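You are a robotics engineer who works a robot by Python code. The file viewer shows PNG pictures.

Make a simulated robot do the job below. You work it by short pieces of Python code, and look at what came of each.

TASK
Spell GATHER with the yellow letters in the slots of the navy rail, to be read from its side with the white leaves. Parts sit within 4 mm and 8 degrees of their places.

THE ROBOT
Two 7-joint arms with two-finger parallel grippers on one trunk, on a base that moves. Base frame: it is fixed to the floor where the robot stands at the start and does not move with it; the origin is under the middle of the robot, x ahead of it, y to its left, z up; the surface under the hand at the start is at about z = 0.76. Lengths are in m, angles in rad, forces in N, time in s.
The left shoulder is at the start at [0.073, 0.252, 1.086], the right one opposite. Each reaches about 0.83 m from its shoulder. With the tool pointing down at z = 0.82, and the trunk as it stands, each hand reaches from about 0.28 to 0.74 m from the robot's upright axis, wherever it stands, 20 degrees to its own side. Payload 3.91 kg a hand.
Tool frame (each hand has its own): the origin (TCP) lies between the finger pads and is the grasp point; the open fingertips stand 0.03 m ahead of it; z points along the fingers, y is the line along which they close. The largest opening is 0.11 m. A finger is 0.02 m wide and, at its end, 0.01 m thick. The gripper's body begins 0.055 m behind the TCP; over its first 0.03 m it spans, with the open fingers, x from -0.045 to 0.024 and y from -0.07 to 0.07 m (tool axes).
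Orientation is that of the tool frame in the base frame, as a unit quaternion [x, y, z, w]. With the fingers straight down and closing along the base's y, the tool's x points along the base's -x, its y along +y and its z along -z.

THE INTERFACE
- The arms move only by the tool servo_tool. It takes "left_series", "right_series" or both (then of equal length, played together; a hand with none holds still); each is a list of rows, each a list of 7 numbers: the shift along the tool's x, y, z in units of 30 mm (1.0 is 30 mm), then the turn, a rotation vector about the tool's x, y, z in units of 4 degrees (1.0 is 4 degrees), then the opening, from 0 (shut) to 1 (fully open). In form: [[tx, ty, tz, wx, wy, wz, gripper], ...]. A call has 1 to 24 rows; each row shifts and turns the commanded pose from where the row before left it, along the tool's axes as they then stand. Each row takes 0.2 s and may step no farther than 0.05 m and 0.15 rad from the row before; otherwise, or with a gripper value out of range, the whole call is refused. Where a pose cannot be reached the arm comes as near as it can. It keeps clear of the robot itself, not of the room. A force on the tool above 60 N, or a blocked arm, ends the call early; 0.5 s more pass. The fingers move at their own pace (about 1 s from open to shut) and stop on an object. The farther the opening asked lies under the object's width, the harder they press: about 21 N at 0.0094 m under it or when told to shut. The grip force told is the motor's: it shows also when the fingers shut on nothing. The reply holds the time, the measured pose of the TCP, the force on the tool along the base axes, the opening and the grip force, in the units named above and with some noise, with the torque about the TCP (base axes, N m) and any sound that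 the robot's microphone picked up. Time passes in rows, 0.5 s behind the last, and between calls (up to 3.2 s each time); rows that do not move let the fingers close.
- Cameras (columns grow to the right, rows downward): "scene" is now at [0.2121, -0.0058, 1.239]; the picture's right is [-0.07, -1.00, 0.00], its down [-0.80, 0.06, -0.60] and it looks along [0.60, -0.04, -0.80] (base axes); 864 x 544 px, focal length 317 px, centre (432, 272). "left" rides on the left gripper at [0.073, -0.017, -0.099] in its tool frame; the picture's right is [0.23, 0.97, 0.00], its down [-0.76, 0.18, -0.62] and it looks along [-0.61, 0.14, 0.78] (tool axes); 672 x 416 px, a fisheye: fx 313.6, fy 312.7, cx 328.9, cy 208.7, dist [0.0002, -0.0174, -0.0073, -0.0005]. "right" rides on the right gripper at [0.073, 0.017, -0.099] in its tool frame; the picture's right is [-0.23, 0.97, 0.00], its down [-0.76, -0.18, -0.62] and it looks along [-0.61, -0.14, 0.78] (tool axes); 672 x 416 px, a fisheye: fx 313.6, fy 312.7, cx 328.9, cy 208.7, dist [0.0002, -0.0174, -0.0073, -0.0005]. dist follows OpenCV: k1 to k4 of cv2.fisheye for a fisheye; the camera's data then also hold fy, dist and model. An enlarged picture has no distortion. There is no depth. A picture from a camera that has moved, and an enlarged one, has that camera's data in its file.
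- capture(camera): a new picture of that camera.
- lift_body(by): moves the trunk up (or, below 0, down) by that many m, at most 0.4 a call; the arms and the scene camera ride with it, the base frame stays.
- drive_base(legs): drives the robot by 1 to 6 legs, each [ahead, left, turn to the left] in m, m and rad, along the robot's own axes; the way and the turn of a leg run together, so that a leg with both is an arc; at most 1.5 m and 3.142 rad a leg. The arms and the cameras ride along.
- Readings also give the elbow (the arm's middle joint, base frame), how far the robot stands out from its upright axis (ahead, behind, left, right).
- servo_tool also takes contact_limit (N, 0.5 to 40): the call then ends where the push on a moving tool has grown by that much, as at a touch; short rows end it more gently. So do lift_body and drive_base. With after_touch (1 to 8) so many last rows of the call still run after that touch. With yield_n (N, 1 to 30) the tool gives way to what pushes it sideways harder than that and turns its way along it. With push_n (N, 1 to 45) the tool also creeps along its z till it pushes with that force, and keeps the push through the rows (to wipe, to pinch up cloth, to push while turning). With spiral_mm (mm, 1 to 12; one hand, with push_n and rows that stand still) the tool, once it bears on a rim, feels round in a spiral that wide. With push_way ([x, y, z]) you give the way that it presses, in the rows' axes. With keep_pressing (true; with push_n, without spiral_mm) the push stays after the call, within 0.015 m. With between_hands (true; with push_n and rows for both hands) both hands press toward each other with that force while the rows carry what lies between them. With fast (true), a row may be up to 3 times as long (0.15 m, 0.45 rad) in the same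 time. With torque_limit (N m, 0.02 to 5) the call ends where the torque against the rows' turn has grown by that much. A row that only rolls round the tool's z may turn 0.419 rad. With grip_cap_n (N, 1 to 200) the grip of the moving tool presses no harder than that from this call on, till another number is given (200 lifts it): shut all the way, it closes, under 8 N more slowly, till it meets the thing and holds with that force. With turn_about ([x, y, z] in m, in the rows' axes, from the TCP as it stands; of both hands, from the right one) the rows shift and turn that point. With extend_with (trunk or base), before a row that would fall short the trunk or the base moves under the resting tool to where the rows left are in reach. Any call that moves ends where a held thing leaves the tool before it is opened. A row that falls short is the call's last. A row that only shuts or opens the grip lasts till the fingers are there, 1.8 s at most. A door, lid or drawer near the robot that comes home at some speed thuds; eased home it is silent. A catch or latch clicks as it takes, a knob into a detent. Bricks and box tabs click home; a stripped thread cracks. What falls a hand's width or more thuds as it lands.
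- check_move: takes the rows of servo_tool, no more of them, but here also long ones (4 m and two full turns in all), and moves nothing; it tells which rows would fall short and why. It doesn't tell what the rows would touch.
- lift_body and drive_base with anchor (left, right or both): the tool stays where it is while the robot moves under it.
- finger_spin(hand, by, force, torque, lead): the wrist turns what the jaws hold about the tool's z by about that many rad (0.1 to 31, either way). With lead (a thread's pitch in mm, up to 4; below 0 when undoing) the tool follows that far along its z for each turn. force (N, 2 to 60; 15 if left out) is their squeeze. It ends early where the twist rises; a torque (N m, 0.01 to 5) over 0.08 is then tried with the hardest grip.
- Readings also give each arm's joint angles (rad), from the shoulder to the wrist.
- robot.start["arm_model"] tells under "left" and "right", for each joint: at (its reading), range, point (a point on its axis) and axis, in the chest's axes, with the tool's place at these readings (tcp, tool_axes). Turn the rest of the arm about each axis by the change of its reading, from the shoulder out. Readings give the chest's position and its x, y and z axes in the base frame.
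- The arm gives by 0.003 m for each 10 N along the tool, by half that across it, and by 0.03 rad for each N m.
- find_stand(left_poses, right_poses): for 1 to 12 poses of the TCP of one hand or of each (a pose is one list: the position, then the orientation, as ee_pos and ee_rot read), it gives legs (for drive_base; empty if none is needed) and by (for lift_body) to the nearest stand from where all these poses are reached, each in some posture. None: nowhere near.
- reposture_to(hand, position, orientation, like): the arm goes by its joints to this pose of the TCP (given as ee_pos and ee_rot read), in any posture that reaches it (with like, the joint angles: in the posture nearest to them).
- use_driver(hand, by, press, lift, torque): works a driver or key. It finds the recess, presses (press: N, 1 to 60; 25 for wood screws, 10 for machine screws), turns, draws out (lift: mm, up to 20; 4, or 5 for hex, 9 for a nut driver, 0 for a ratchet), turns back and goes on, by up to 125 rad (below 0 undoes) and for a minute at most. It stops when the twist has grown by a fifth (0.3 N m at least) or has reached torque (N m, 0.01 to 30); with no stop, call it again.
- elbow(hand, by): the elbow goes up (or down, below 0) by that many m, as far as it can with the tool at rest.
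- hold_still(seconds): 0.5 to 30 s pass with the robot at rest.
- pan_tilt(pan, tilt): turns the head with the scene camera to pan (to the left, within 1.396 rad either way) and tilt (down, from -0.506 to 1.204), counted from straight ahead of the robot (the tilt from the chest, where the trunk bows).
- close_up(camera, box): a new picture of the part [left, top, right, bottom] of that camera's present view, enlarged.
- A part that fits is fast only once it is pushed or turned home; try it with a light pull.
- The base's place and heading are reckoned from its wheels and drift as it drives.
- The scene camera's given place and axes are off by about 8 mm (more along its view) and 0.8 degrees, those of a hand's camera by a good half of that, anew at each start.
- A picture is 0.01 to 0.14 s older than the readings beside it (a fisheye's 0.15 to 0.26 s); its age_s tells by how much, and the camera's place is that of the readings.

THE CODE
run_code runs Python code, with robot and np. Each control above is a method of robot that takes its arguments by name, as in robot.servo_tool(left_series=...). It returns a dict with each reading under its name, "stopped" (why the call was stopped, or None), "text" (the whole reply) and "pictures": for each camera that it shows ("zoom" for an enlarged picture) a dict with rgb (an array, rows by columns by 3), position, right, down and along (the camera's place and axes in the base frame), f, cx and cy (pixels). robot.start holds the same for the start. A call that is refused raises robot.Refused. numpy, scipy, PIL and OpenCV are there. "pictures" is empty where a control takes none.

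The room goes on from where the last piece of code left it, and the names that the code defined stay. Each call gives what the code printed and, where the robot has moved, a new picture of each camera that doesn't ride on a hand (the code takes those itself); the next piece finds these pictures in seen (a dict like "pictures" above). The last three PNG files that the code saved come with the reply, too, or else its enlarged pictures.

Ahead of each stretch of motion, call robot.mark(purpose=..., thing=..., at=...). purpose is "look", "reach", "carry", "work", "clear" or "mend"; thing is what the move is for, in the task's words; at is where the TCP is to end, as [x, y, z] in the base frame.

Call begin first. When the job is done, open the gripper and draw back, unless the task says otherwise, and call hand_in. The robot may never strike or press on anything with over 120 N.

Request:
begin()

```text
The code runs in /workdir/runs/start0.
t: 0.0
left_ee_pos: [0.4937, 0.0708, 1.117]
left_ee_rot: [-0.001, 1.0, 0.0, 0.001]
left_ft_force: [0.3, -0.1, 0.8]
left_torque: [-0.01, -0.01, 0.01]
left_width: 0.1099
left_grip_force: 0.0
left_joint angles: [2.339, 0.309, -1.206, 1.504, 1.784, -2.011, 1.285]
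left_elbow: [0.3865, 0.3274, 1.1716]
right_ee_pos: [0.4276, -0.3523, 1.1037]
right_ee_rot: [0.0, 1.0, 0.0, 0.001]
right_ft_force: [0.3, -0.6, -0.1]
right_torque: [-0.03, 0.01, -0.03]
right_width: 0.1098
right_grip_force: 0.1
right_joint angles: [0.187, 2.18, 0.661, 1.895, 2.182, -1.59, 0.637]
right_elbow: [0.1644, -0.5151, 1.2713]
trunk travel left (down, up): [-0.35, 0.164]
robot x, y, heading: [0.0057, 0.0005, 0.0]
stands out: [0.54, 0.306, 0.401, 0.595]
chest position: [0.0565, -0.001, 1.0967]
chest axes: [[0.8595, 0.0, -0.5112], [0.0, 1.0, 0.0], [0.5112, 0.0, 0.8595]]
head pan, tilt: [-0.073, 0.925]
at 0 s; pictures: scene
```

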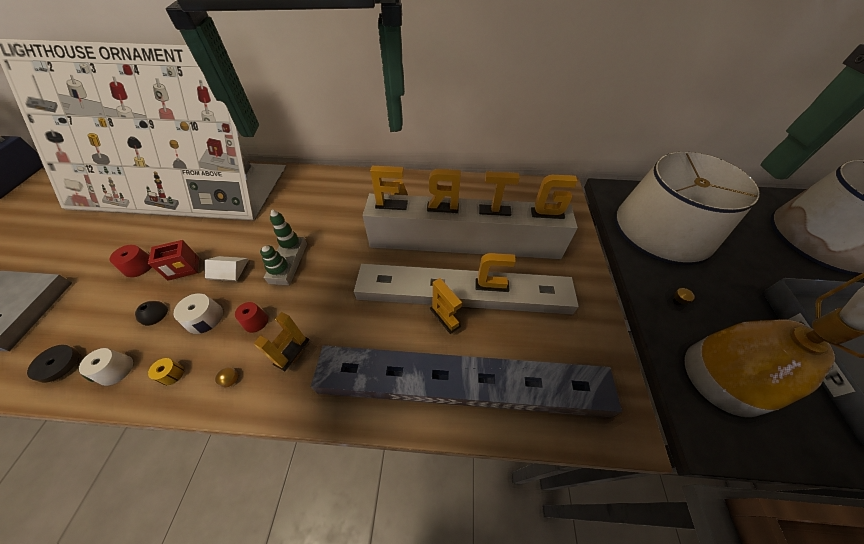

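```python
import json
print(robot.start.keys())
print({k:(v if k!='rgb' else v.shape) for k,v in robot.start['pictures']['scene'].items()})
print(robot.start['arm_model'])
z1=robot.close_up(camera='scene',box=[350,150,600,310])
z2=robot.close_up(camera='scene',box=[240,260,480,410])
z3=robot.close_up(camera='scene',box=[300,310,640,440])
print({k:(v if k!='rgb' else v.shape) for k,v in z1['pictures']['zoom'].items()})
```

```text
dict_keys(['stopped', 'text', 't', 'left_ee_pos', 'left_ee_rot', 'left_ft_force', 'left_torque', 'left_width', 'left_grip_force', 'left_joint angles', 'left_elbow', 'right_ee_pos', 'right_ee_rot', 'right_ft_force', 'right_torque', 'right_width', 'right_grip_force', 'right_joint angles', 'right_elbow', 'trunk travel left (down, up)', 'robot x, y, heading', 'stands out', 'chest position', 'chest axes', 'head pan, tilt', 'pictures', 'arm_model'])
{'position': array([ 0.2121, -0.0058,  1.239 ]), 'right': array([-0.0728, -0.9973,  0.    ]), 'down': array([-0.7969,  0.0582, -0.6013]), 'along': array([ 0.5997, -0.0438, -0.7991]), 'f': 317.0, 'cx': 432.0, 'cy': 272.0, 'age_s': 0.038, 'rgb': (544, 864, 3)}
{'left': {'at': [2.33892, 0.30945, -1.20672, 1.50412, 1.78338, -2.0101, 1.28491], 'range': [[-1.15192, 2.96706], [-0.40143, 2.56563], [-2.56563, 2.56563], [0.03491, 2.51327], [-2.86234, 2.86234], [-2.00713, 2.00713], [-3.00197, 3.00197]], 'point': [[0.02, 0.182, 0.0], [0.02, 0.252, 0.0], [0.0884, 0.2824, 0.0661], [0.2467, 0.3266, 0.2338], [0.2676, 0.2522, 0.3016], [0.2682, 0.0709, 0.4054], [0.2963, 0.0709, 0.3581]], 'axis': [[0.0, -1.0, 0.0], [-0.6947, 0.0, 0.7193], [-0.6851, -0.3045, -0.6618], [0.7272, -0.3392, -0.5968], [-0.0029, 0.8679, -0.4968], [-0.8244, -0.2833, -0.4901], [-0.5111, 0.0003, 0.8595]], 'slides': [False, False, False, False, False,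 False, False], 'tcp': [0.3653, 0.0709, 0.2421], 'tool_axes': [[-0.8595, -0.0014, -0.5111], [-0.001, 1.0, -0.0009], [0.5111, -0.0003, -0.8595]]}, 'right': {'at': [0.1864, 2.17974, 0.66131, 1.89508, 2.18114, -1.59087, 0.63722], 'range': [[-1.15192, 2.96706], [-0.40143, 2.56563], [-2.56563, 2.56563], [0.03491, 2.51327], [-2.86234, 2.86234], [-2.00713, 2.00713], [-3.00197, 3.00197]], 'point': [[0.02, -0.182, 0.0], [0.02, -0.252, 0.0], [0.0094, -0.3339, 0.0561], [0.0052, -0.5145, 0.2063], [0.0756, -0.476, 0.2706], [0.2177, -0.3518, 0.3601], [0.2459, -0.3518, 0.3129]], 'axis': [[0.0, -1.0, 0.0], [-0.9827, 0.0, -0.1853], [-0.106, -0.8203, 0.562], [-0.7235, 0.4514, 0.5223], [0.6803, 0.5944, 0.4288], [0.5105, -0.8041, 0.3047], [0.5122, -0.0003, -0.8589]], 'slides': [False, False, False, False, False, False, False], 'tcp': [0.315, -0.3519, 0.1969], 'tool_axes': [[-0.8589, 0.0005, -0.5122], [0.0006, 1.0, 0.0], [0.5122, -0.0003, -0.8589]]}}
{'position': array([ 0.2121, -0.0058,  1.239 ]), 'right': array([-0.0728, -0.9973,  0.    ]), 'down': array([-0.7969,  0.0582, -0.6013]), 'along': array([ 0.5997, -0.0438, -0.7991]), 'f': 1077.9, 'cx': 285.8, 'cy': 414.8, 'age_s': 0.038, 'rgb': (544, 864, 3)}
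at 0 s; pictures: 002_zoom.png, 003_zoom.png, 004_zoom.png
```

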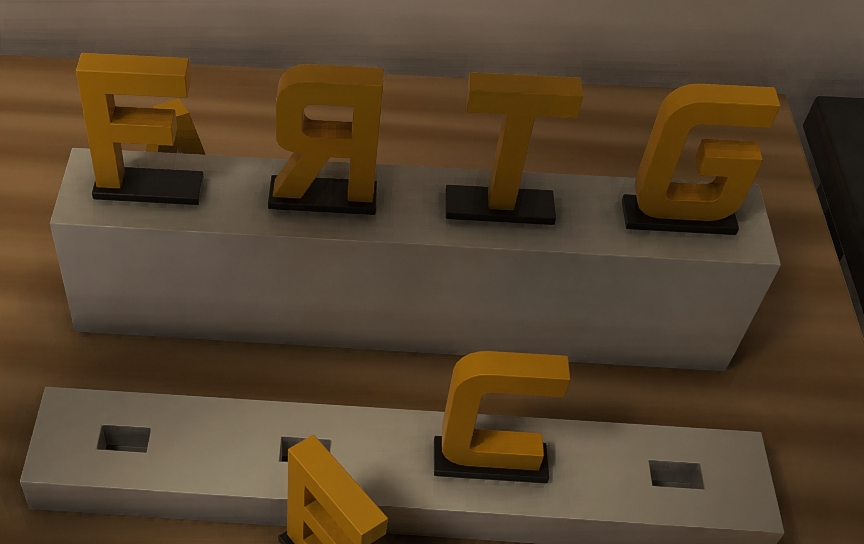

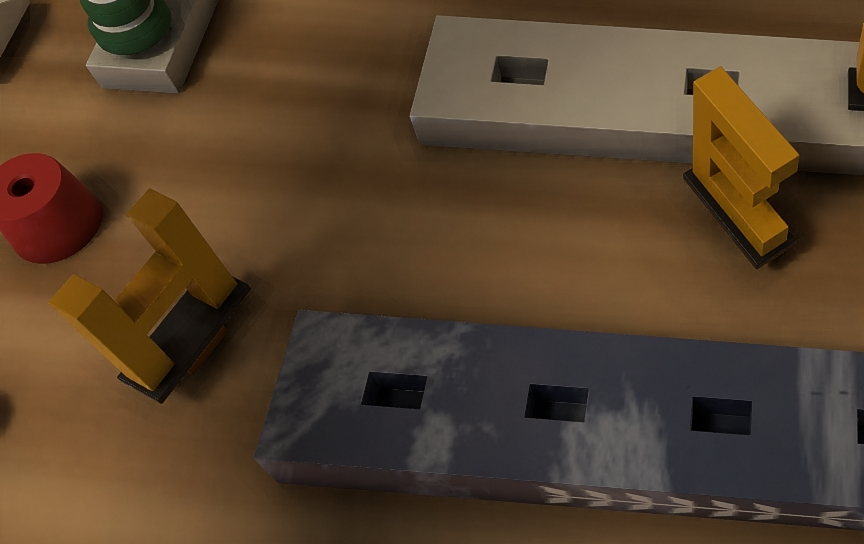

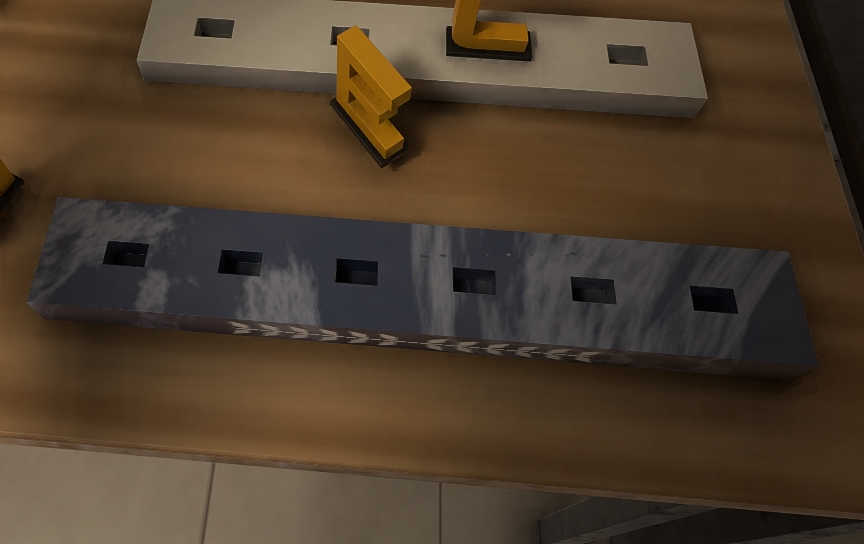

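```python
from PIL import Image
cl=robot.capture(camera='left'); cr=robot.capture(camera='right')
for n,c in (('left',cl),('right',cr)):
    p=c['pictures'][n]
    print({k:(v if k!='rgb' else v.shape) for k,v in p.items()})
    Image.fromarray(p['rgb']).resize((1344,832),Image.LANCZOS).save(f'{n}0.png')
z=robot.close_up(camera='scene',box=[360,155,470,225])
Image.fromarray(z['pictures']['zoom']['rgb']).save('z.png')
```

```text
{'position': array([0.4213, 0.054 , 1.2171]), 'right': array([-2.283e-01,  9.735e-01, -3.000e-04]), 'down': array([0.7615, 0.1788, 0.623 ]), 'along': array([ 0.6066,  0.142 , -0.7822]), 'f': 313.6, 'cx': 328.9, 'cy': 208.7, 'fy': 312.7, 'dist': array([ 0.0002, -0.0174, -0.0073, -0.0005]), 'model': 'fisheye', 'age_s': 0.225, 'rgb': (416, 672, 3)}
{'position': array([ 0.3548, -0.3348,  1.2051]), 'right': array([2.276e-01, 9.737e-01, 6.000e-04]), 'down': array([ 0.7604, -0.1781,  0.6246]), 'along': array([ 0.6083, -0.1417, -0.781 ]), 'f': 313.6, 'cx': 328.9, 'cy': 208.7, 'fy': 312.7, 'dist': array([ 0.0002, -0.0174, -0.0073, -0.0005]), 'model': 'fisheye', 'age_s': 0.219, 'rgb': (416, 672, 3)}
at 0 s; pictures: left0.png, right0.png, z.png
```

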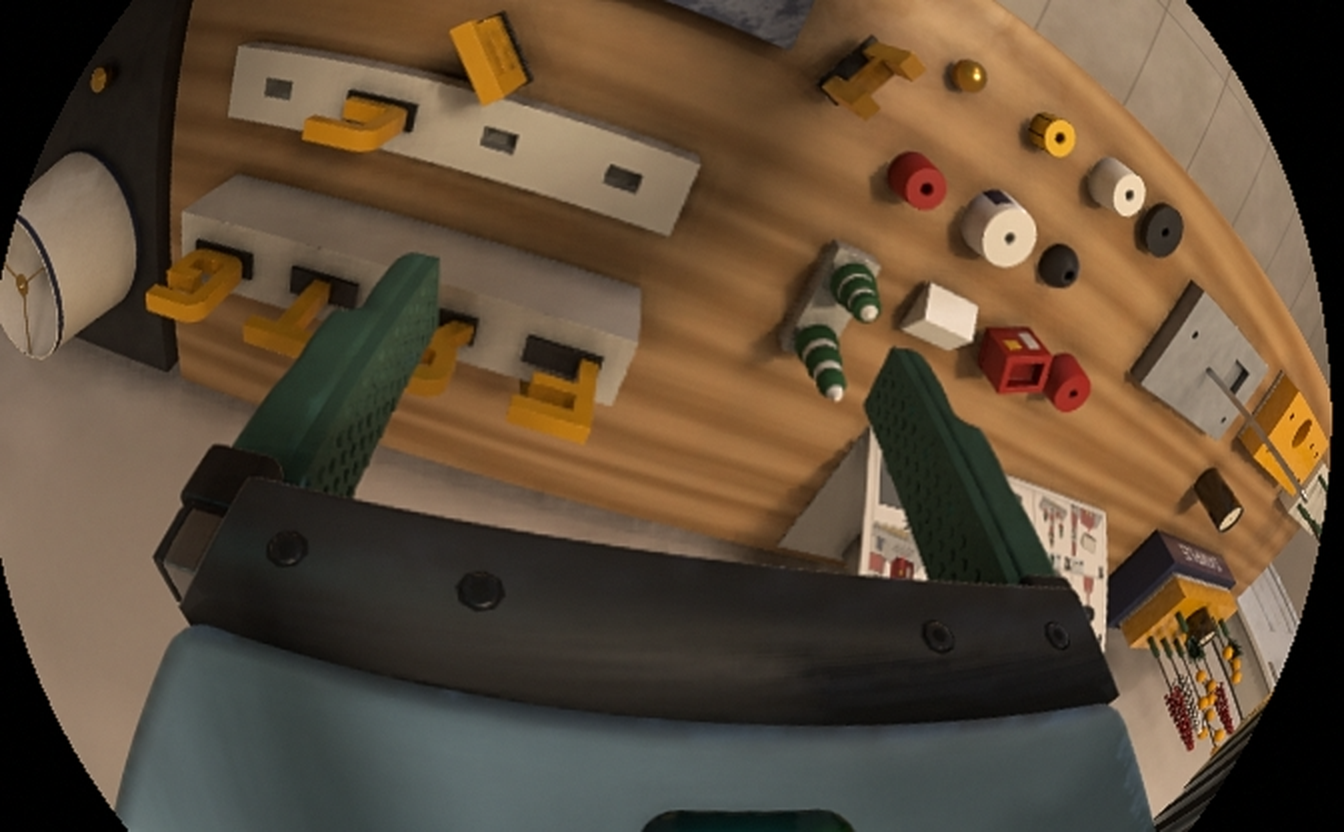

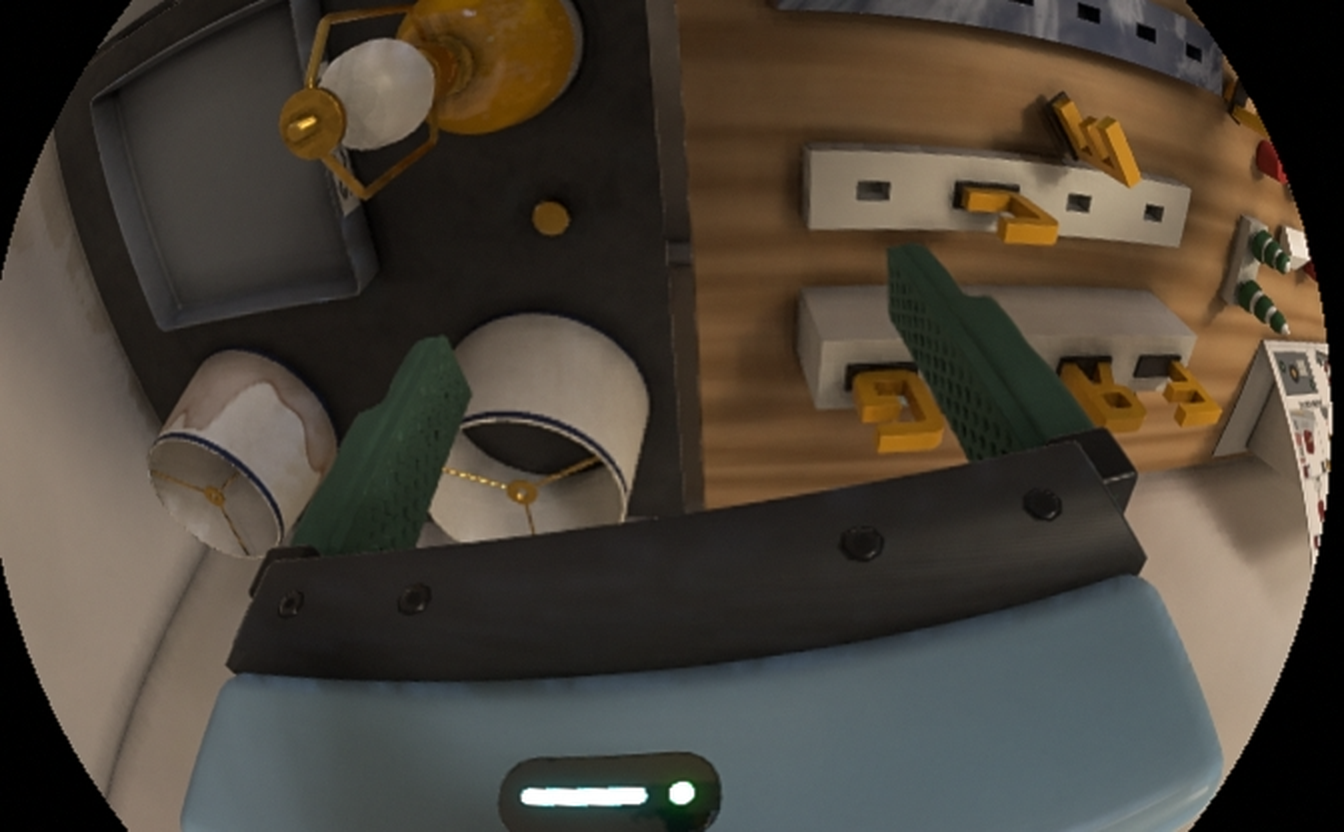

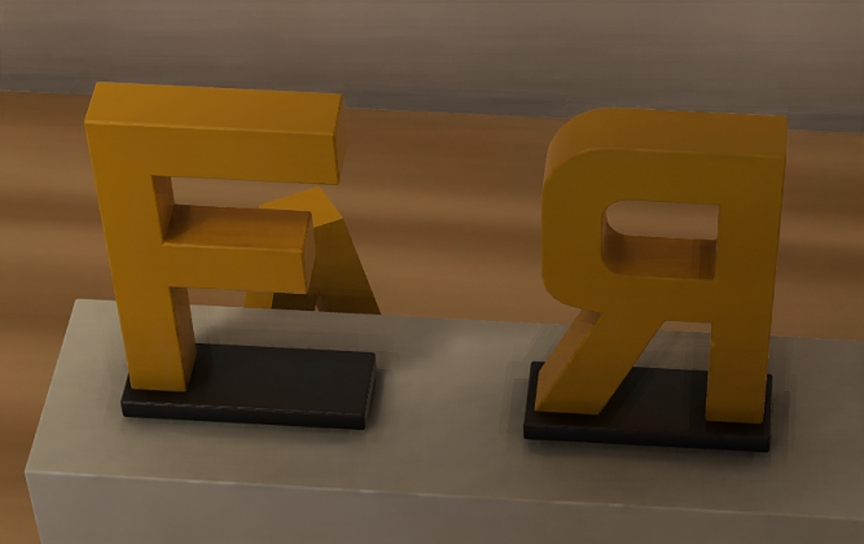

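```python
a=robot.close_up(camera='left',box=[230,150,340,235])
b=robot.close_up(camera='right',box=[510,150,630,235])
c=robot.close_up(camera='left',box=[195,0,305,70])
for n,q in (('a',a),('b',b),('c',c)):
    print({k:(v if k!='rgb' else v.shape) for k,v in q['pictures']['zoom'].items()})
```

```text
{'position': array([0.4213, 0.054 , 1.2171]), 'right': array([-2.283e-01,  9.735e-01, -3.000e-04]), 'down': array([0.7615, 0.1788, 0.623 ]), 'along': array([ 0.6066,  0.142 , -0.7822]), 'f': 1834.3, 'cx': 606.3, 'cy': 436.2, 'age_s': 0.225, 'rgb': (672, 672, 3)}
{'position': array([ 0.3548, -0.3348,  1.2051]), 'right': array([2.276e-01, 9.737e-01, 6.000e-04]), 'down': array([ 0.7604, -0.1781,  0.6246]), 'along': array([ 0.6083, -0.1417, -0.781 ]), 'f': 757.3, 'cx': -495.5, 'cy': 400.0, 'age_s': 0.219, 'rgb': (672, 672, 3)}
{'position': array([0.4213, 0.054 , 1.2171]), 'right': array([-2.283e-01,  9.735e-01, -3.000e-04]), 'down': array([0.7615, 0.1788, 0.623 ]), 'along': array([ 0.6066,  0.142 , -0.7822]), 'f': 1421.7, 'cx': 788.0, 'cy': 1290.5, 'age_s': 0.225, 'rgb': (672, 672, 3)}
at 0 s; pictures: 008_zoom.png, 009_zoom.png, 010_zoom.png
```

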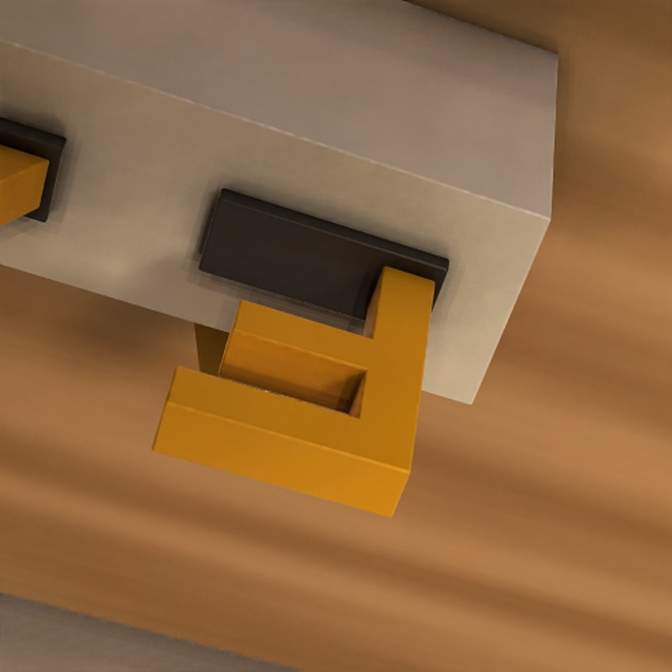

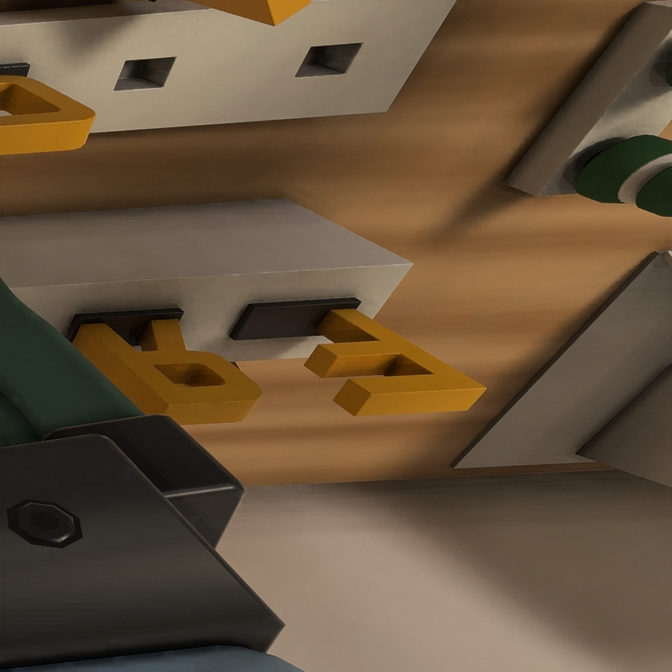

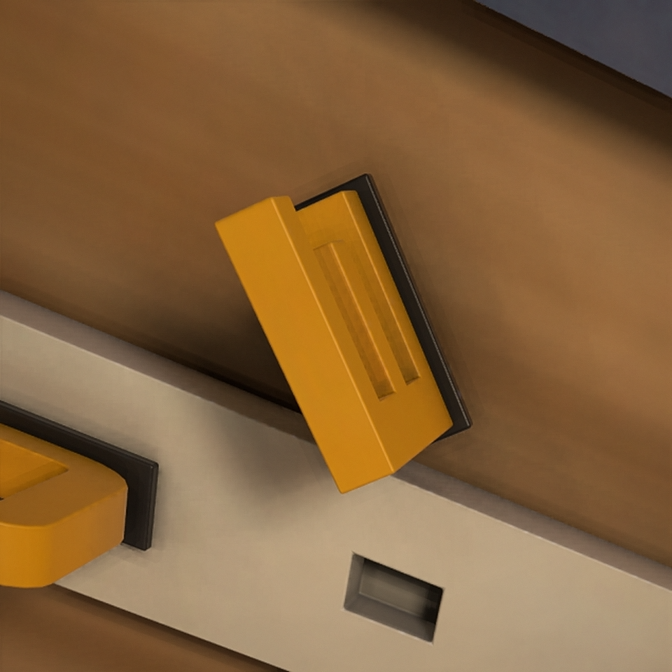

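```python
import cv2
from scipy.spatial.transform import Rotation as Rot
from scipy.optimize import least_squares
np.set_printoptions(precision=4,suppress=True,linewidth=160)
def ray(p,u,v):
    if p.get('model')=='fisheye':
        K=np.array([[p['f'],0,p['cx']],[0,p['fy'],p['cy']],[0,0,1.]])
        x,y=cv2.fisheye.undistortPoints(np.array([[[u,v]]],float),K,np.array(p['dist'],float))[0,0]
    else:
        x,y=(u-p['cx'])/p['f'],(v-p['cy'])/p['f']
    d=x*np.array(p['right'])+y*np.array(p['down'])+np.array(p['along'])
    return np.array(p['position'],float),d/np.linalg.norm(d)
def onz(p,u,v,z):
    o,d=ray(p,u,v); return o+d*(z-o[2])/d[2]
def proj(p,P):
    P=np.atleast_2d(P)-np.array(p['position'])
    c=np.stack([P@p['right'],P@p['down'],P@p['along']],1)
    if p.get('model')=='fisheye':
        r=np.hypot(c[:,0],c[:,1]); th=np.arctan2(r,c[:,2]); k=p['dist']
        td=th*(1+k[0]*th**2+k[1]*th**4+k[2]*th**6+k[3]*th**8)
        return np.stack([p['cx']+p['f']*td*c[:,0]/r,p['cy']+p['fy']*td*c[:,1]/r],1)
    return np.stack([p['cx']+p['f']*c[:,0]/c[:,2],p['cy']+p['f']*c[:,1]/c[:,2]],1)
def tri(*obs):
    A=np.zeros((3,3));b=np.zeros(3);R=[]
    for p,u,v in obs:
        o,d=ray(p,u,v);M=np.eye(3)-np.outer(d,d);A+=M;b+=M@o;R.append((o,M))
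    X=np.linalg.solve(A,b)
    return X,[round(float(np.linalg.norm(M@(X-o))),4) for o,M in R]
Z={}
def zoom(name,cam,box,gamma=1.0):
    r=robot.close_up(camera=cam,box=[float(x) for x in box]); p=r['pictures']['zoom']; Z[name]=p
    im=p['rgb']
    if gamma!=1: im=(255*(im/255.)**gamma).astype(np.uint8)
    Image.fromarray(im).save(name+'.png'); return p
Z['s_a']=z1['pictures']['zoom'];Z['s_b']=z2['pictures']['zoom'];Z['s_c']=z3['pictures']['zoom'];Z['s_FR']=z['pictures']['zoom']
Z['l_F']=a['pictures']['zoom'];Z['r_FR']=b['pictures']['zoom'];Z['l_E']=c['pictures']['zoom']
zoom('s_r1','scene',[305,330,465,420],0.7)
zoom('s_r2','scene',[465,340,625,430],0.7)
zoom('s_TG','scene',[465,160,605,245],0.7)
```

```text
at 0 s; pictures: s_r1.png, s_r2.png, s_TG.png
```

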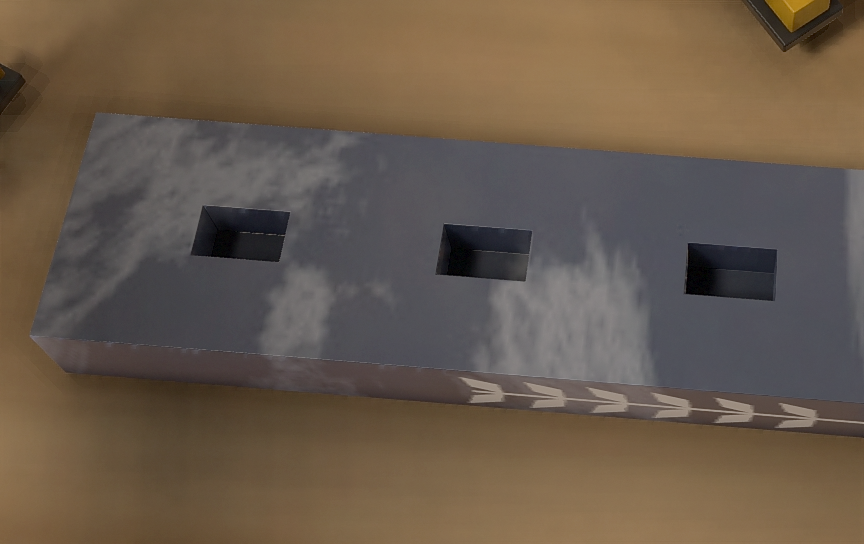

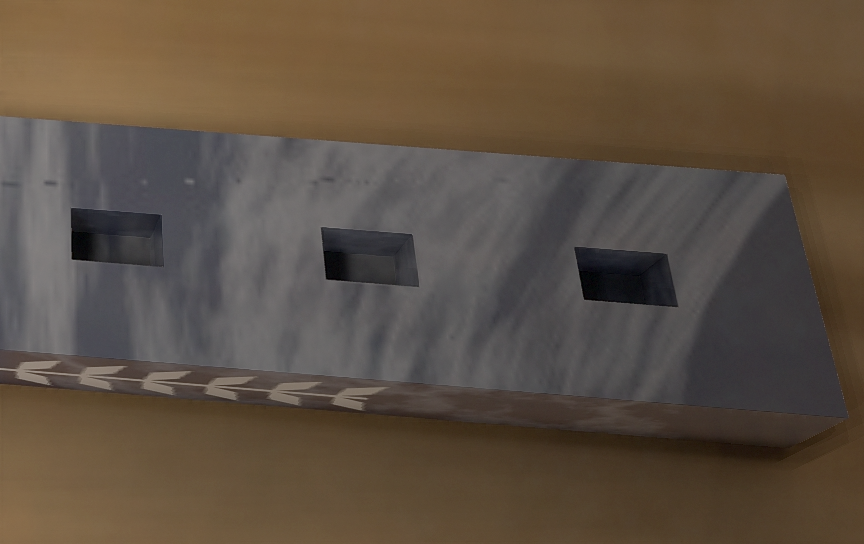

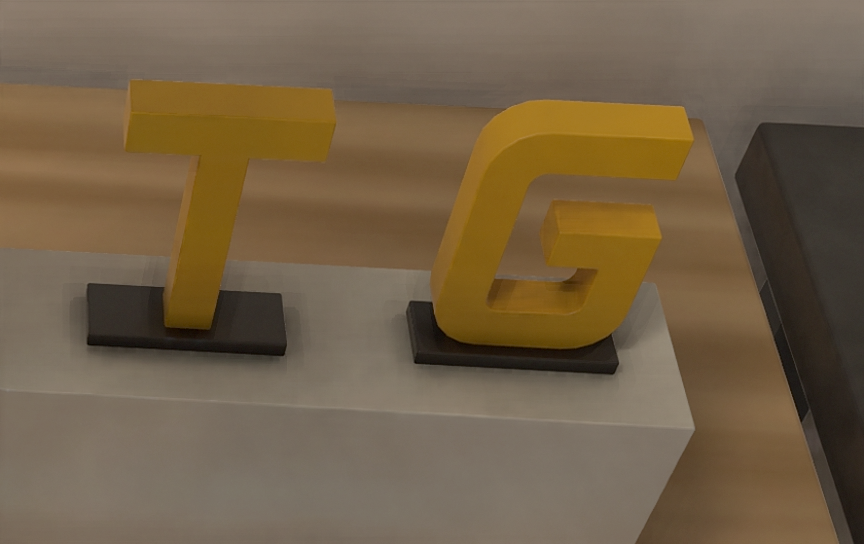

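```python
zoom('l_low','left',[105,10,360,130],0.8)
zoom('r_low','right',[390,0,620,130],0.8)
zoom('l_TG','left',[65,80,195,190],0.8)
```

```text
at 0 s; pictures: l_low.png, r_low.png, l_TG.png
```

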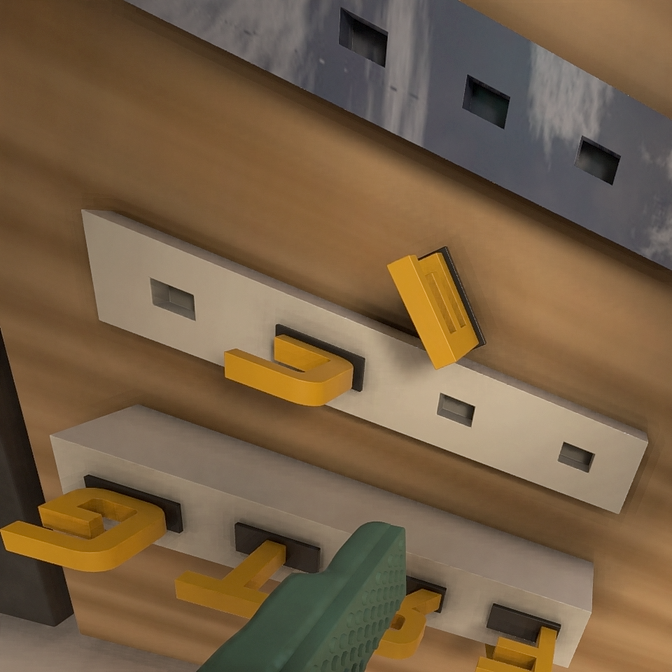

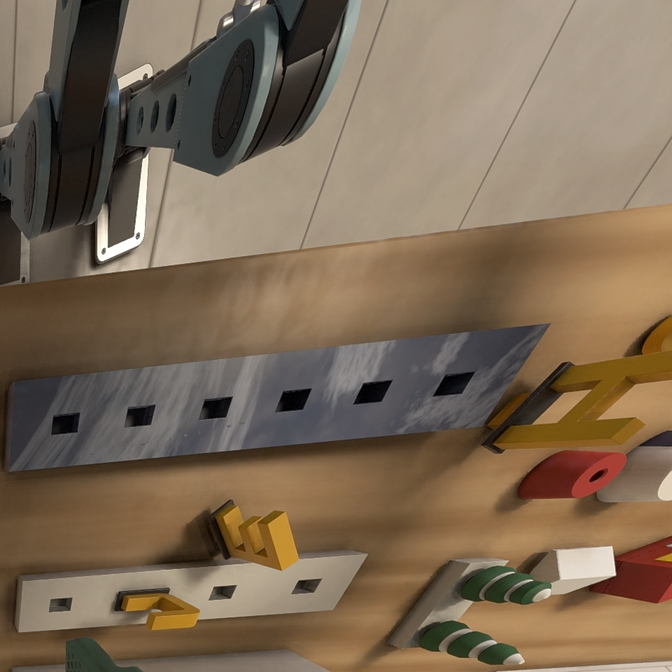

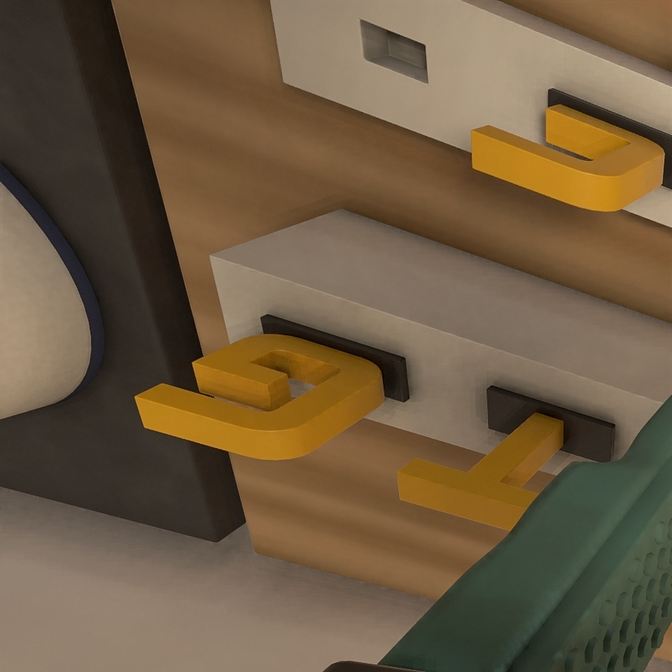

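```python
zoom('s_H','scene',[230,300,340,380],0.7)
zoom('s_E','scene',[400,265,510,345],0.7)
zoom('l_H','left',[385,0,485,75],0.8)
```

```text
at 0 s; pictures: s_H.png, s_E.png, l_H.png
```

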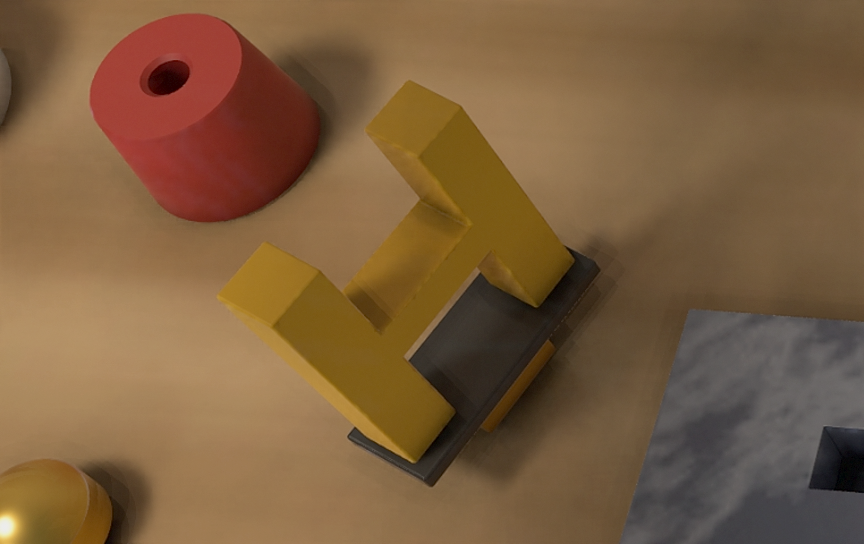

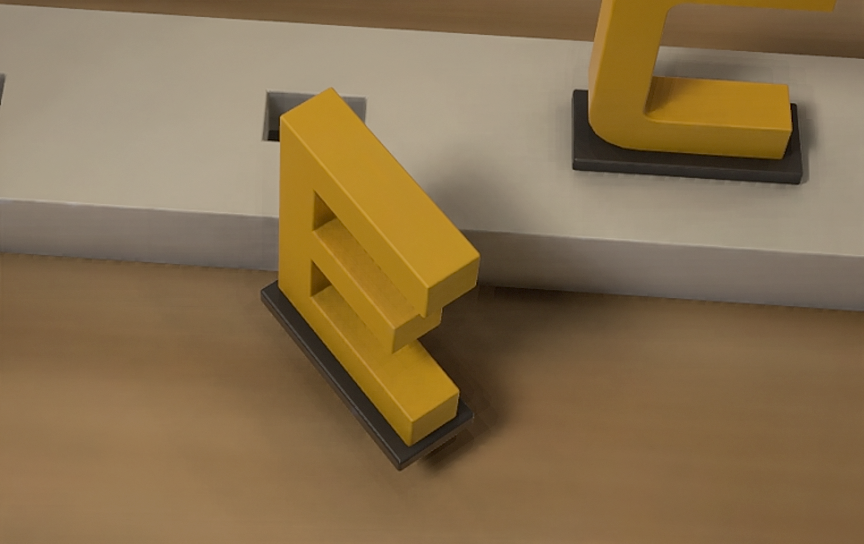

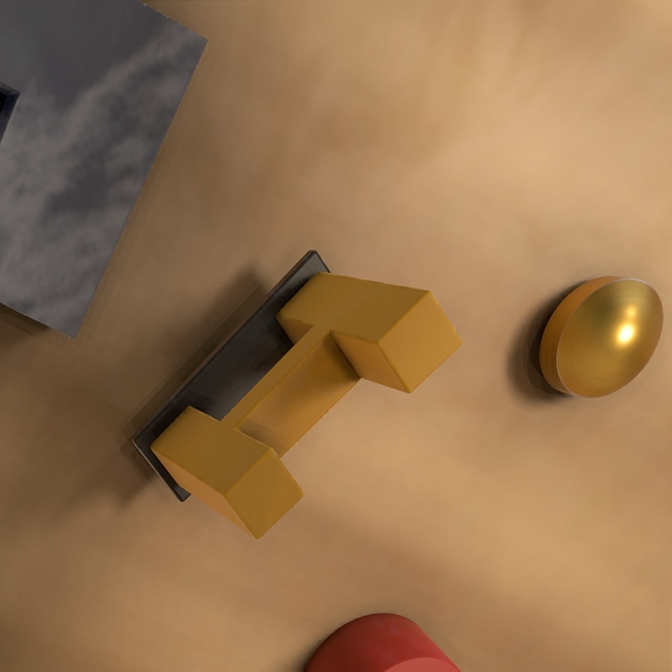

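```python
OBS={
'tallFL':[('s_FR',26,470),('l_F',550,218),('r_FR',413,264)],
'tallBL':[('s_FR',76,299),('l_F',471,403)],
'tallFLb':[('s_a',75,331),('l_F',558,55),('r_FR',284,198)],
'tallFR':[('s_TG',694,430),('l_TG',210,256)],
'tallFRb':[('s_a',726,370),('l_TG',341,209)],
'lowBL':[('s_b',436,16),('l_low',620,513),('r_FR',387,111)],
'lowFL':[('s_b',411,117),('l_low',648,441),('r_low',367,553)],
'lowBR':[('s_a',762,432),('l_TG',283,82),('r_low',17,632)],
'lowFR':[('s_a',783,533),('l_low',82,210),('r_low',18,576)],
'railBL':[('s_r1',96,113),('l_H',73,337)],
'railFL':[('s_r1',31,335),('l_H',207,40),('r_low',550,324)],
'railBR':[('s_r2',786,175),('r_low',8,471)],
'railFR':[('s_r2',848,416),('r_low',11,382)],
'F_tFL':[('s_FR',86,122),('l_F',410,470),('r_FR',486,389)],
'F_tBL':[('s_FR',97,82),('l_F',393,516),('r_FR',469,411)],
'F_tFR':[('s_FR',335,134),('l_F',170,402),('r_FR',371,393)],
'F_tBR':[('s_FR',343,94),('l_F',153,449),('r_FR',356,416)],
'F_pFR':[('s_FR',365,416),('l_F',222,195),('r_FR',246,305)],
'F_pBR':[('s_FR',376,353),('l_F',200,269),('r_FR',231,339)],
'G_tFR':[('s_TG',693,141),('l_TG',135,396)],
'G_tBR':[('s_TG',685,107),('l_TG',142,430)],
'T_tFR':[('s_TG',336,122),('l_TG',398,472)],
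'T_tBR':[('s_TG',332,89),('l_TG',400,500)],
'T_pFL':[('s_TG',87,334),('l_TG',614,428)],
'T_pFR':[('s_TG',286,343),('l_TG',488,391)],
'E_t1':[('s_E',281,117),('l_E',393,473)],
'E_t2':[('s_E',332,88),('l_E',341,492)],
'E_t3':[('s_E',479,256),('l_E',216,224)],
'E_t4':[('s_E',428,288),('l_E',274,197)],
'H_t1':[('s_H',219,296),('l_H',463,341)],
'H_t2':[('s_H',273,326),('l_H',430,291)],
'H_t3':[('s_H',461,107),('l_H',225,493)],
'H_t4':[('s_H',410,80),('l_H',257,539)],
}
for k,o in OBS.items():
    print(k,*tri(*[(Z[n],u,v) for n,u,v in o]))
```

```text
tallFL [0.6521 0.0916 0.8418] [0.0044, 0.0026, 0.0046]
tallBL [0.7169 0.0837 0.8336] [0.0028, 0.0028]
tallFLb [0.6524 0.0921 0.7554] [0.0053, 0.0022, 0.0053]
tallFR [ 0.6192 -0.3109  0.8056] [0.0029, 0.0029]
tallFRb [ 0.6174 -0.3088  0.7158] [0.0032, 0.0032]
lowBL [0.5906 0.1017 0.7811] [0.0059, 0.002, 0.0062]
lowFL [0.5308 0.1098 0.7796] [0.0064, 0.0009, 0.0064]
lowBR [ 0.5339 -0.271   0.7831] [0.0116, 0.0064, 0.0058]
lowFR [ 0.4737 -0.2638  0.7789] [0.0095, 0.0072, 0.0044]
railBL [0.4338 0.1514 0.7662] [0.0006, 0.0006]
railFL [0.3732 0.1569 0.7846] [0.009, 0.0013, 0.0094]
railBR [ 0.3662 -0.2686  0.7968] [0.01, 0.01]
railFR [ 0.3078 -0.2602  0.793 ] [0.0105, 0.0105]
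F_tFL [0.6722 0.0669 0.9198] [0.0039, 0.0034, 0.0034]
F_tBL [0.6849 0.0651 0.9207] [0.004, 0.0036, 0.0034]
F_tFR [0.664  0.0151 0.9199] [0.0052, 0.0041, 0.0026]
F_tBR [0.6766 0.0129 0.921 ] [0.0051, 0.004, 0.0029]
F_pFR [0.6613 0.0134 0.8435] [0.005, 0.0036, 0.0027]
F_pBR [0.6816 0.0104 0.846 ] [0.0055, 0.0038, 0.0033]
G_tFR [ 0.6477 -0.288   0.8919] [0.0035, 0.0035]
G_tBR [ 0.6651 -0.2927  0.8906] [0.0031, 0.0031]
T_tFR [ 0.659  -0.1877  0.8952] [0.0039, 0.0039]
T_tBR [ 0.6743 -0.1903  0.8951] [0.0038, 0.0038]
T_pFL [ 0.659  -0.1259  0.8209] [0.0037, 0.0037]
T_pFR [ 0.6549 -0.1886  0.8165] [0.0035, 0.0035]
E_t1 [ 0.5015 -0.0269  0.8253] [0.0014, 0.0014]
E_t2 [ 0.5086 -0.0392  0.8256] [0.0018, 0.0018]
E_t3 [ 0.4619 -0.0686  0.8227] [0.0015, 0.0015]
E_t4 [ 0.4541 -0.056   0.8234] [0.0016, 0.0016]
H_t1 [0.4124 0.2237 0.8328] [0.0008, 0.0008]
H_t2 [0.4057 0.212  0.8315] [0.0008, 0.0008]
H_t3 [0.4528 0.1842 0.8327] [0.0003, 0.0003]
H_t4 [0.4601 0.1961 0.8331] [0.0005, 0.0005]
at 0 s; pictures: none, as the robot has not moved
```

```python
CAMOF=lambda n:{'s':'scene','l':'left','r':'right'}[n[0]]
CAL={'scene':np.zeros(6),'left':np.zeros(6),'right':np.zeros(6)}
def corr(p,c):
    R=np.stack([p['right'],p['down'],p['along']],1)
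    U,_,Vt=np.linalg.svd(R);R=U@Vt
    q=dict(p); q['position']=np.array(p['position'])+R@c[:3]
    R2=R@Rot.from_rotvec(c[3:]).as_matrix()
    q['right'],q['down'],q['along']=R2.T
    return q
def C(n): return corr(Z[n],CAL[CAMOF(n)])
LEVEL=[['tallFL','tallBL','tallFR'],['tallFLb','tallFRb'],['lowBL','lowFL','lowBR','lowFR'],['railBL','railFL','railBR','railFR'],
 ['F_tFL','F_tBL','F_tFR','F_tBR','G_tFR','G_tBR','T_tFR','T_tBR'],['F_pFR','F_pBR','T_pFL','T_pFR'],['E_t1','E_t2','E_t3','E_t4','H_t1','H_t2','H_t3','H_t4']]
def bundle(OBS,LEVEL,extra=None,verbose=True):
    names=list(OBS); cams=['scene','left','right']
    X0=np.array([tri(*[(C(n),u,v) for n,u,v in OBS[k]])[0] for k in names])
    sig={'scene':np.array([.005,.005,.008,.009,.009,.009]),'left':np.array([.003,.003,.004,.005,.005,.005]),'right':np.array([.003,.003,.004,.005,.005,.005])}
    def res(x):
        cal={c:x[6*i:6*i+6] for i,c in enumerate(cams)}
        P=dict(zip(names,x[18:].reshape(-1,3))); r=[]
        cc={}
        for k in names:
            for n,u,v in OBS[k]:
                if n not in cc: cc[n]=corr(Z[n],cal[CAMOF(n)])
                r+=list((proj(cc[n],P[k])[0]-[u,v])/2.0)
        for c in cams: r+=list(cal[c]/sig[c])
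        for g in LEVEL:
            zz=np.array([P[k][2] for k in g]); r+=list((zz-zz.mean())/0.0003)
        if extra: r+=list(extra(P,cal))
        return np.array(r)
    x0=np.concatenate([CAL[c] for c in cams]+[X0.ravel()])
    s=least_squares(res,x0,loss='soft_l1',x_scale=0.001)
    for i,c in enumerate(cams): CAL[c]=s.x[6*i:6*i+6]
    P=dict(zip(names,s.x[18:].reshape(-1,3)))
    if verbose:
        print(CAL,s.cost)
        for k in names: print(k,P[k],[np.round(proj(C(n),P[k])[0]-[u,v],1).tolist() for n,u,v in OBS[k]])
    return P
P=bundle(OBS,LEVEL)
```

```text
{'scene': array([-0.007 , -0.0081,  0.0162, -0.0052, -0.0002, -0.0074]), 'left': array([ 0.0002, -0.0025, -0.0006, -0.0027, -0.004 ,  0.0063]), 'right': array([-0.0012,  0.0005, -0.0012,  0.0033,  0.0008, -0.0111])} 18.307400107717925
tallFL [0.6492 0.0923 0.8419] [[0.4, 0.1], [0.5, 0.4], [-0.4, -0.6]]
tallBL [0.7081 0.0839 0.8419] [[1.0, -0.1], [1.1, 0.0]]
tallFLb [0.6499 0.0926 0.7562] [[0.3, -0.2], [0.1, -0.1], [0.1, 0.1]]
tallFR [ 0.5955 -0.2755  0.8419] [[-0.5, -0.8], [-0.4, -0.9]]
tallFRb [ 0.5965 -0.2767  0.7562] [[-0.5, 0.7], [-0.6, 0.5]]
lowBL [0.5888 0.1022 0.7815] [[-0.7, -0.1], [-0.2, 0.6], [-0.8, -0.9]]
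lowFL [0.5291 0.1095 0.7815] [[0.0, -0.1], [-0.2, -0.0], [0.2, -0.1]]
lowBR [ 0.5356 -0.2679  0.7815] [[-0.4, 0.4], [-0.3, 0.1], [-0.3, 0.3]]
lowFR [ 0.4762 -0.2585  0.7815] [[0.2, 0.4], [-0.3, -0.4], [3.5, 4.9]]
railBL [0.4327 0.1467 0.7869] [[1.6, 0.1], [1.4, 0.3]]
railFL [0.3732 0.1553 0.7869] [[0.2, -0.2], [-0.2, 0.3], [0.3, -2.0]]
railBR [ 0.373  -0.2675  0.7869] [[-0.3, 0.2], [-1.2, 0.3]]
railFR [ 0.3136 -0.2586  0.7869] [[0.2, -0.2], [0.5, -0.4]]
F_tFL [0.6685 0.0681 0.9197] [[0.5, -0.6], [0.1, 0.2], [0.6, -1.1]]
F_tBL [0.6818 0.0665 0.9198] [[-0.2, -0.2], [0.3, -0.0], [-1.4, -1.0]]
F_tFR [0.6613 0.0172 0.9196] [[-1.3, -0.3], [-1.4, -0.7], [0.6, 1.3]]
F_tBR [0.6744 0.0151 0.9198] [[-0.1, 0.1], [0.6, -0.2], [-1.8, -0.0]]
F_pFR [0.6579 0.0154 0.8455] [[-0.2, 1.5], [-1.4, 0.6], [4.8, 2.3]]
F_pBR [0.6796 0.0124 0.8456] [[-0.3, 0.7], [-0.1, 0.0], [-0.3, 1.3]]
G_tFR [ 0.6215 -0.2548  0.9197] [[0.0, -0.0], [0.0, -0.0]]
G_tBR [ 0.6357 -0.2577  0.9197] [[0.5, -1.3], [1.0, -1.7]]
T_tFR [ 0.6346 -0.1662  0.9197] [[-0.4, 0.0], [-0.6, 0.1]]
T_tBR [ 0.6482 -0.1684  0.9197] [[0.0, -0.2], [0.1, -0.3]]
T_pFL [ 0.6397 -0.1123  0.8456] [[0.0, 0.7], [-0.2, 0.9]]
T_pFR [ 0.6327 -0.1684  0.8456] [[0.0, 0.2], [-0.0, 0.3]]
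E_t1 [ 0.494  -0.0207  0.8487] [[0.8, -0.6], [1.0, -0.4]]
E_t2 [ 0.5007 -0.0322  0.8487] [[0.4, 0.5], [0.3, 0.4]]
E_t3 [ 0.4565 -0.0589  0.8487] [[0.1, -0.1], [0.1, -0.0]]
E_t4 [ 0.4494 -0.0474  0.8487] [[-0.7, 0.7], [-0.8, 0.4]]
H_t1 [0.4128 0.2155 0.8487] [[-0.5, 0.5], [-0.8, 0.2]]
H_t2 [0.4063 0.2039 0.8487] [[-0.5, -0.4], [-0.5, -0.5]]
H_t3 [0.451  0.1781 0.8487] [[0.1, -0.2], [0.2, -0.1]]
H_t4 [0.458  0.1896 0.8487] [[0.3, -0.6], [0.5, -0.4]]
at 0 s; pictures: none, as the robot has not moved
```

```python
zr=0.7869
SL={0:('s_r1',[(203,206),(291,211),(280,262),(191,255)]),1:('s_r1',[(443,224),(533,230),(527,281),(436,274)]),2:('s_r1',[(687,243),(777,249),(775,300),(684,294)]),
3:('s_r2',[(71,208),(162,214),(163,266),(71,260)]),4:('s_r2',[(321,227),(412,234),(419,287),(326,279)]),5:('s_r2',[(574,247),(667,253),(678,306),(584,299)])}
for i,(n,pts) in SL.items():
    q=np.array([onz(C(n),u,v,zr) for u,v in pts]); print(i,q.mean(0),np.linalg.norm(q-np.roll(q,-1,0),axis=1))
zoom('s_sl2','scene',[420,362,462,388],0.55)
zoom('l_sl','left',[290,70,330,105],0.8)
zoom('r_sl','right',[415,78,455,112],0.8)
```

```text
0 [0.3962 0.1044 0.7869] [0.0236 0.0137 0.0236 0.0132]
1 [0.387  0.0403 0.7869] [0.0239 0.0135 0.0238 0.0133]
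2 [ 0.3778 -0.0236  0.7869] [0.0237 0.0133 0.0235 0.0134]
3 [ 0.3685 -0.0877  0.7869] [0.0237 0.0135 0.0235 0.0135]
4 [ 0.3592 -0.1518  0.7869] [0.0234 0.0135 0.0234 0.0133]
5 [ 0.35   -0.216   0.7869] [0.0237 0.0134 0.0234 0.0131]
at 0 s; pictures: s_sl2.png, l_sl.png, r_sl.png
```

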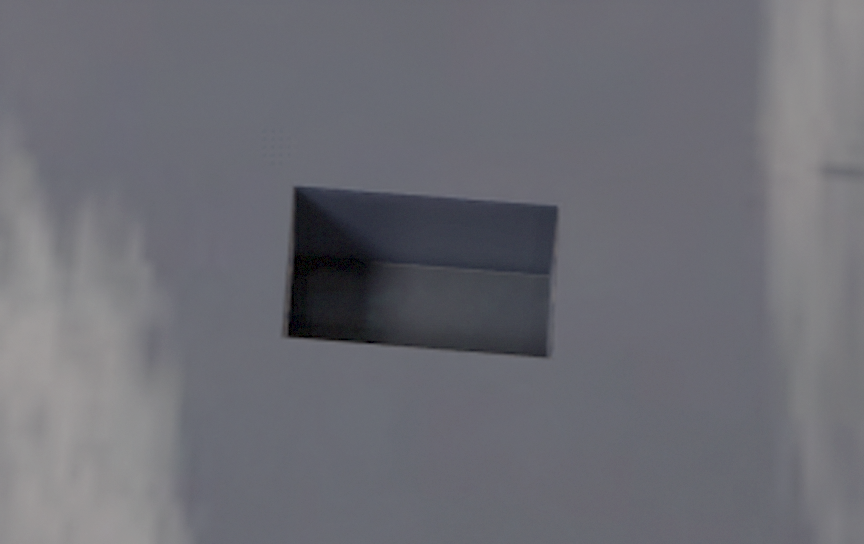

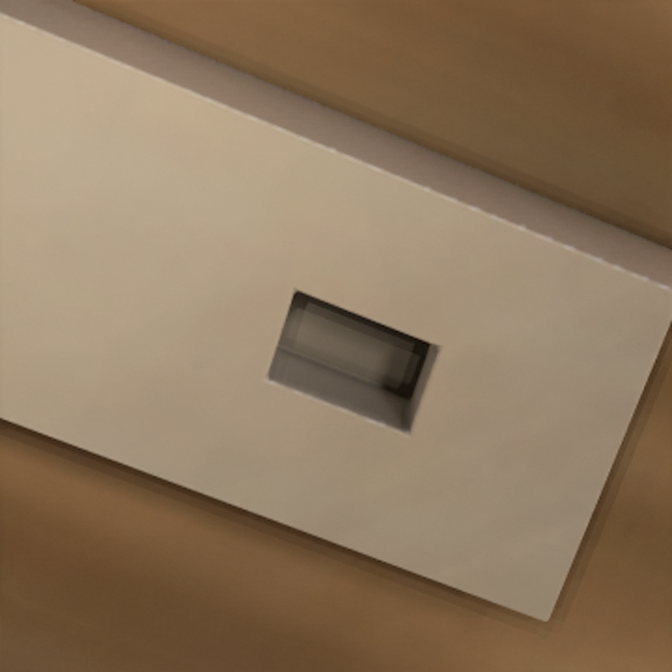

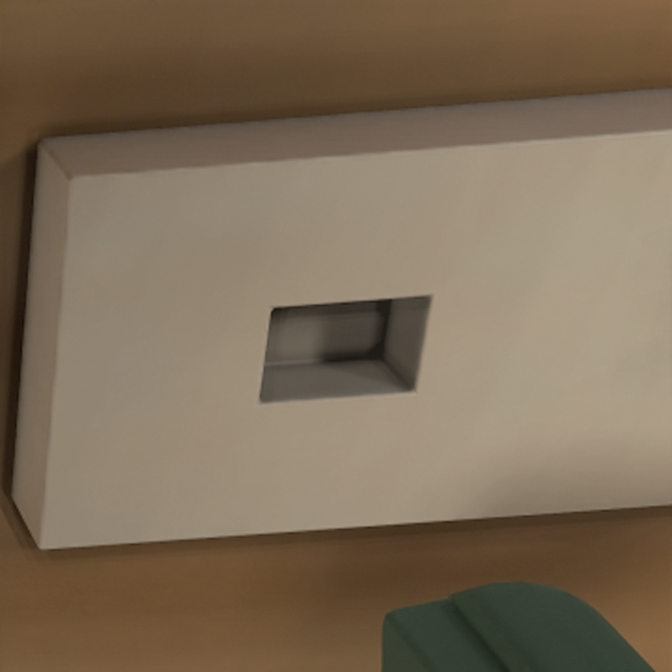

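```python
zt=0.7562
print('H peg bottom',onz(C('s_H'),489,432,zt),onz(C('s_H'),555,349,zt),np.linalg.norm(onz(C('s_H'),489,432,zt)-onz(C('s_H'),555,349,zt)))
for uv in [(259,204),(320,188),(342,219)]: print('A top',onz(C('s_FR'),*uv,0.8487))
for n,uv in [('s_FR',(10,90)),('s_FR',(850,131)),('s_TG',(703,119)),('r_FR',(300,484)),('l_F',(0,593)),('l_F',(270,670))]: print('table back',onz(C(n),*uv,zt))
zoom('s_A','scene',[380,172,416,202],0.6)
zoom('l_A','left',[252,180,278,206],0.6)
zoom('r_A','right',[552,175,590,213],0.6)
```

```text
H peg bottom [0.4202 0.1982 0.7562] [0.4392 0.1868 0.7562] 0.022124207149365496
A top [0.7328 0.0397 0.8487]
A top [0.7381 0.0247 0.8487]
A top [0.7257 0.0195 0.8487]
table back [0.9173 0.1289 0.7562]
table back [ 0.8798 -0.1357  0.7562]
table back [ 0.8409 -0.3971  0.7562]
table back [0.9297 0.2055 0.7562]
table back [ 0.8917 -0.0532  0.7562]
table back [0.9091 0.0417 0.7562]
at 0 s; pictures: s_A.png, l_A.png, r_A.png
```

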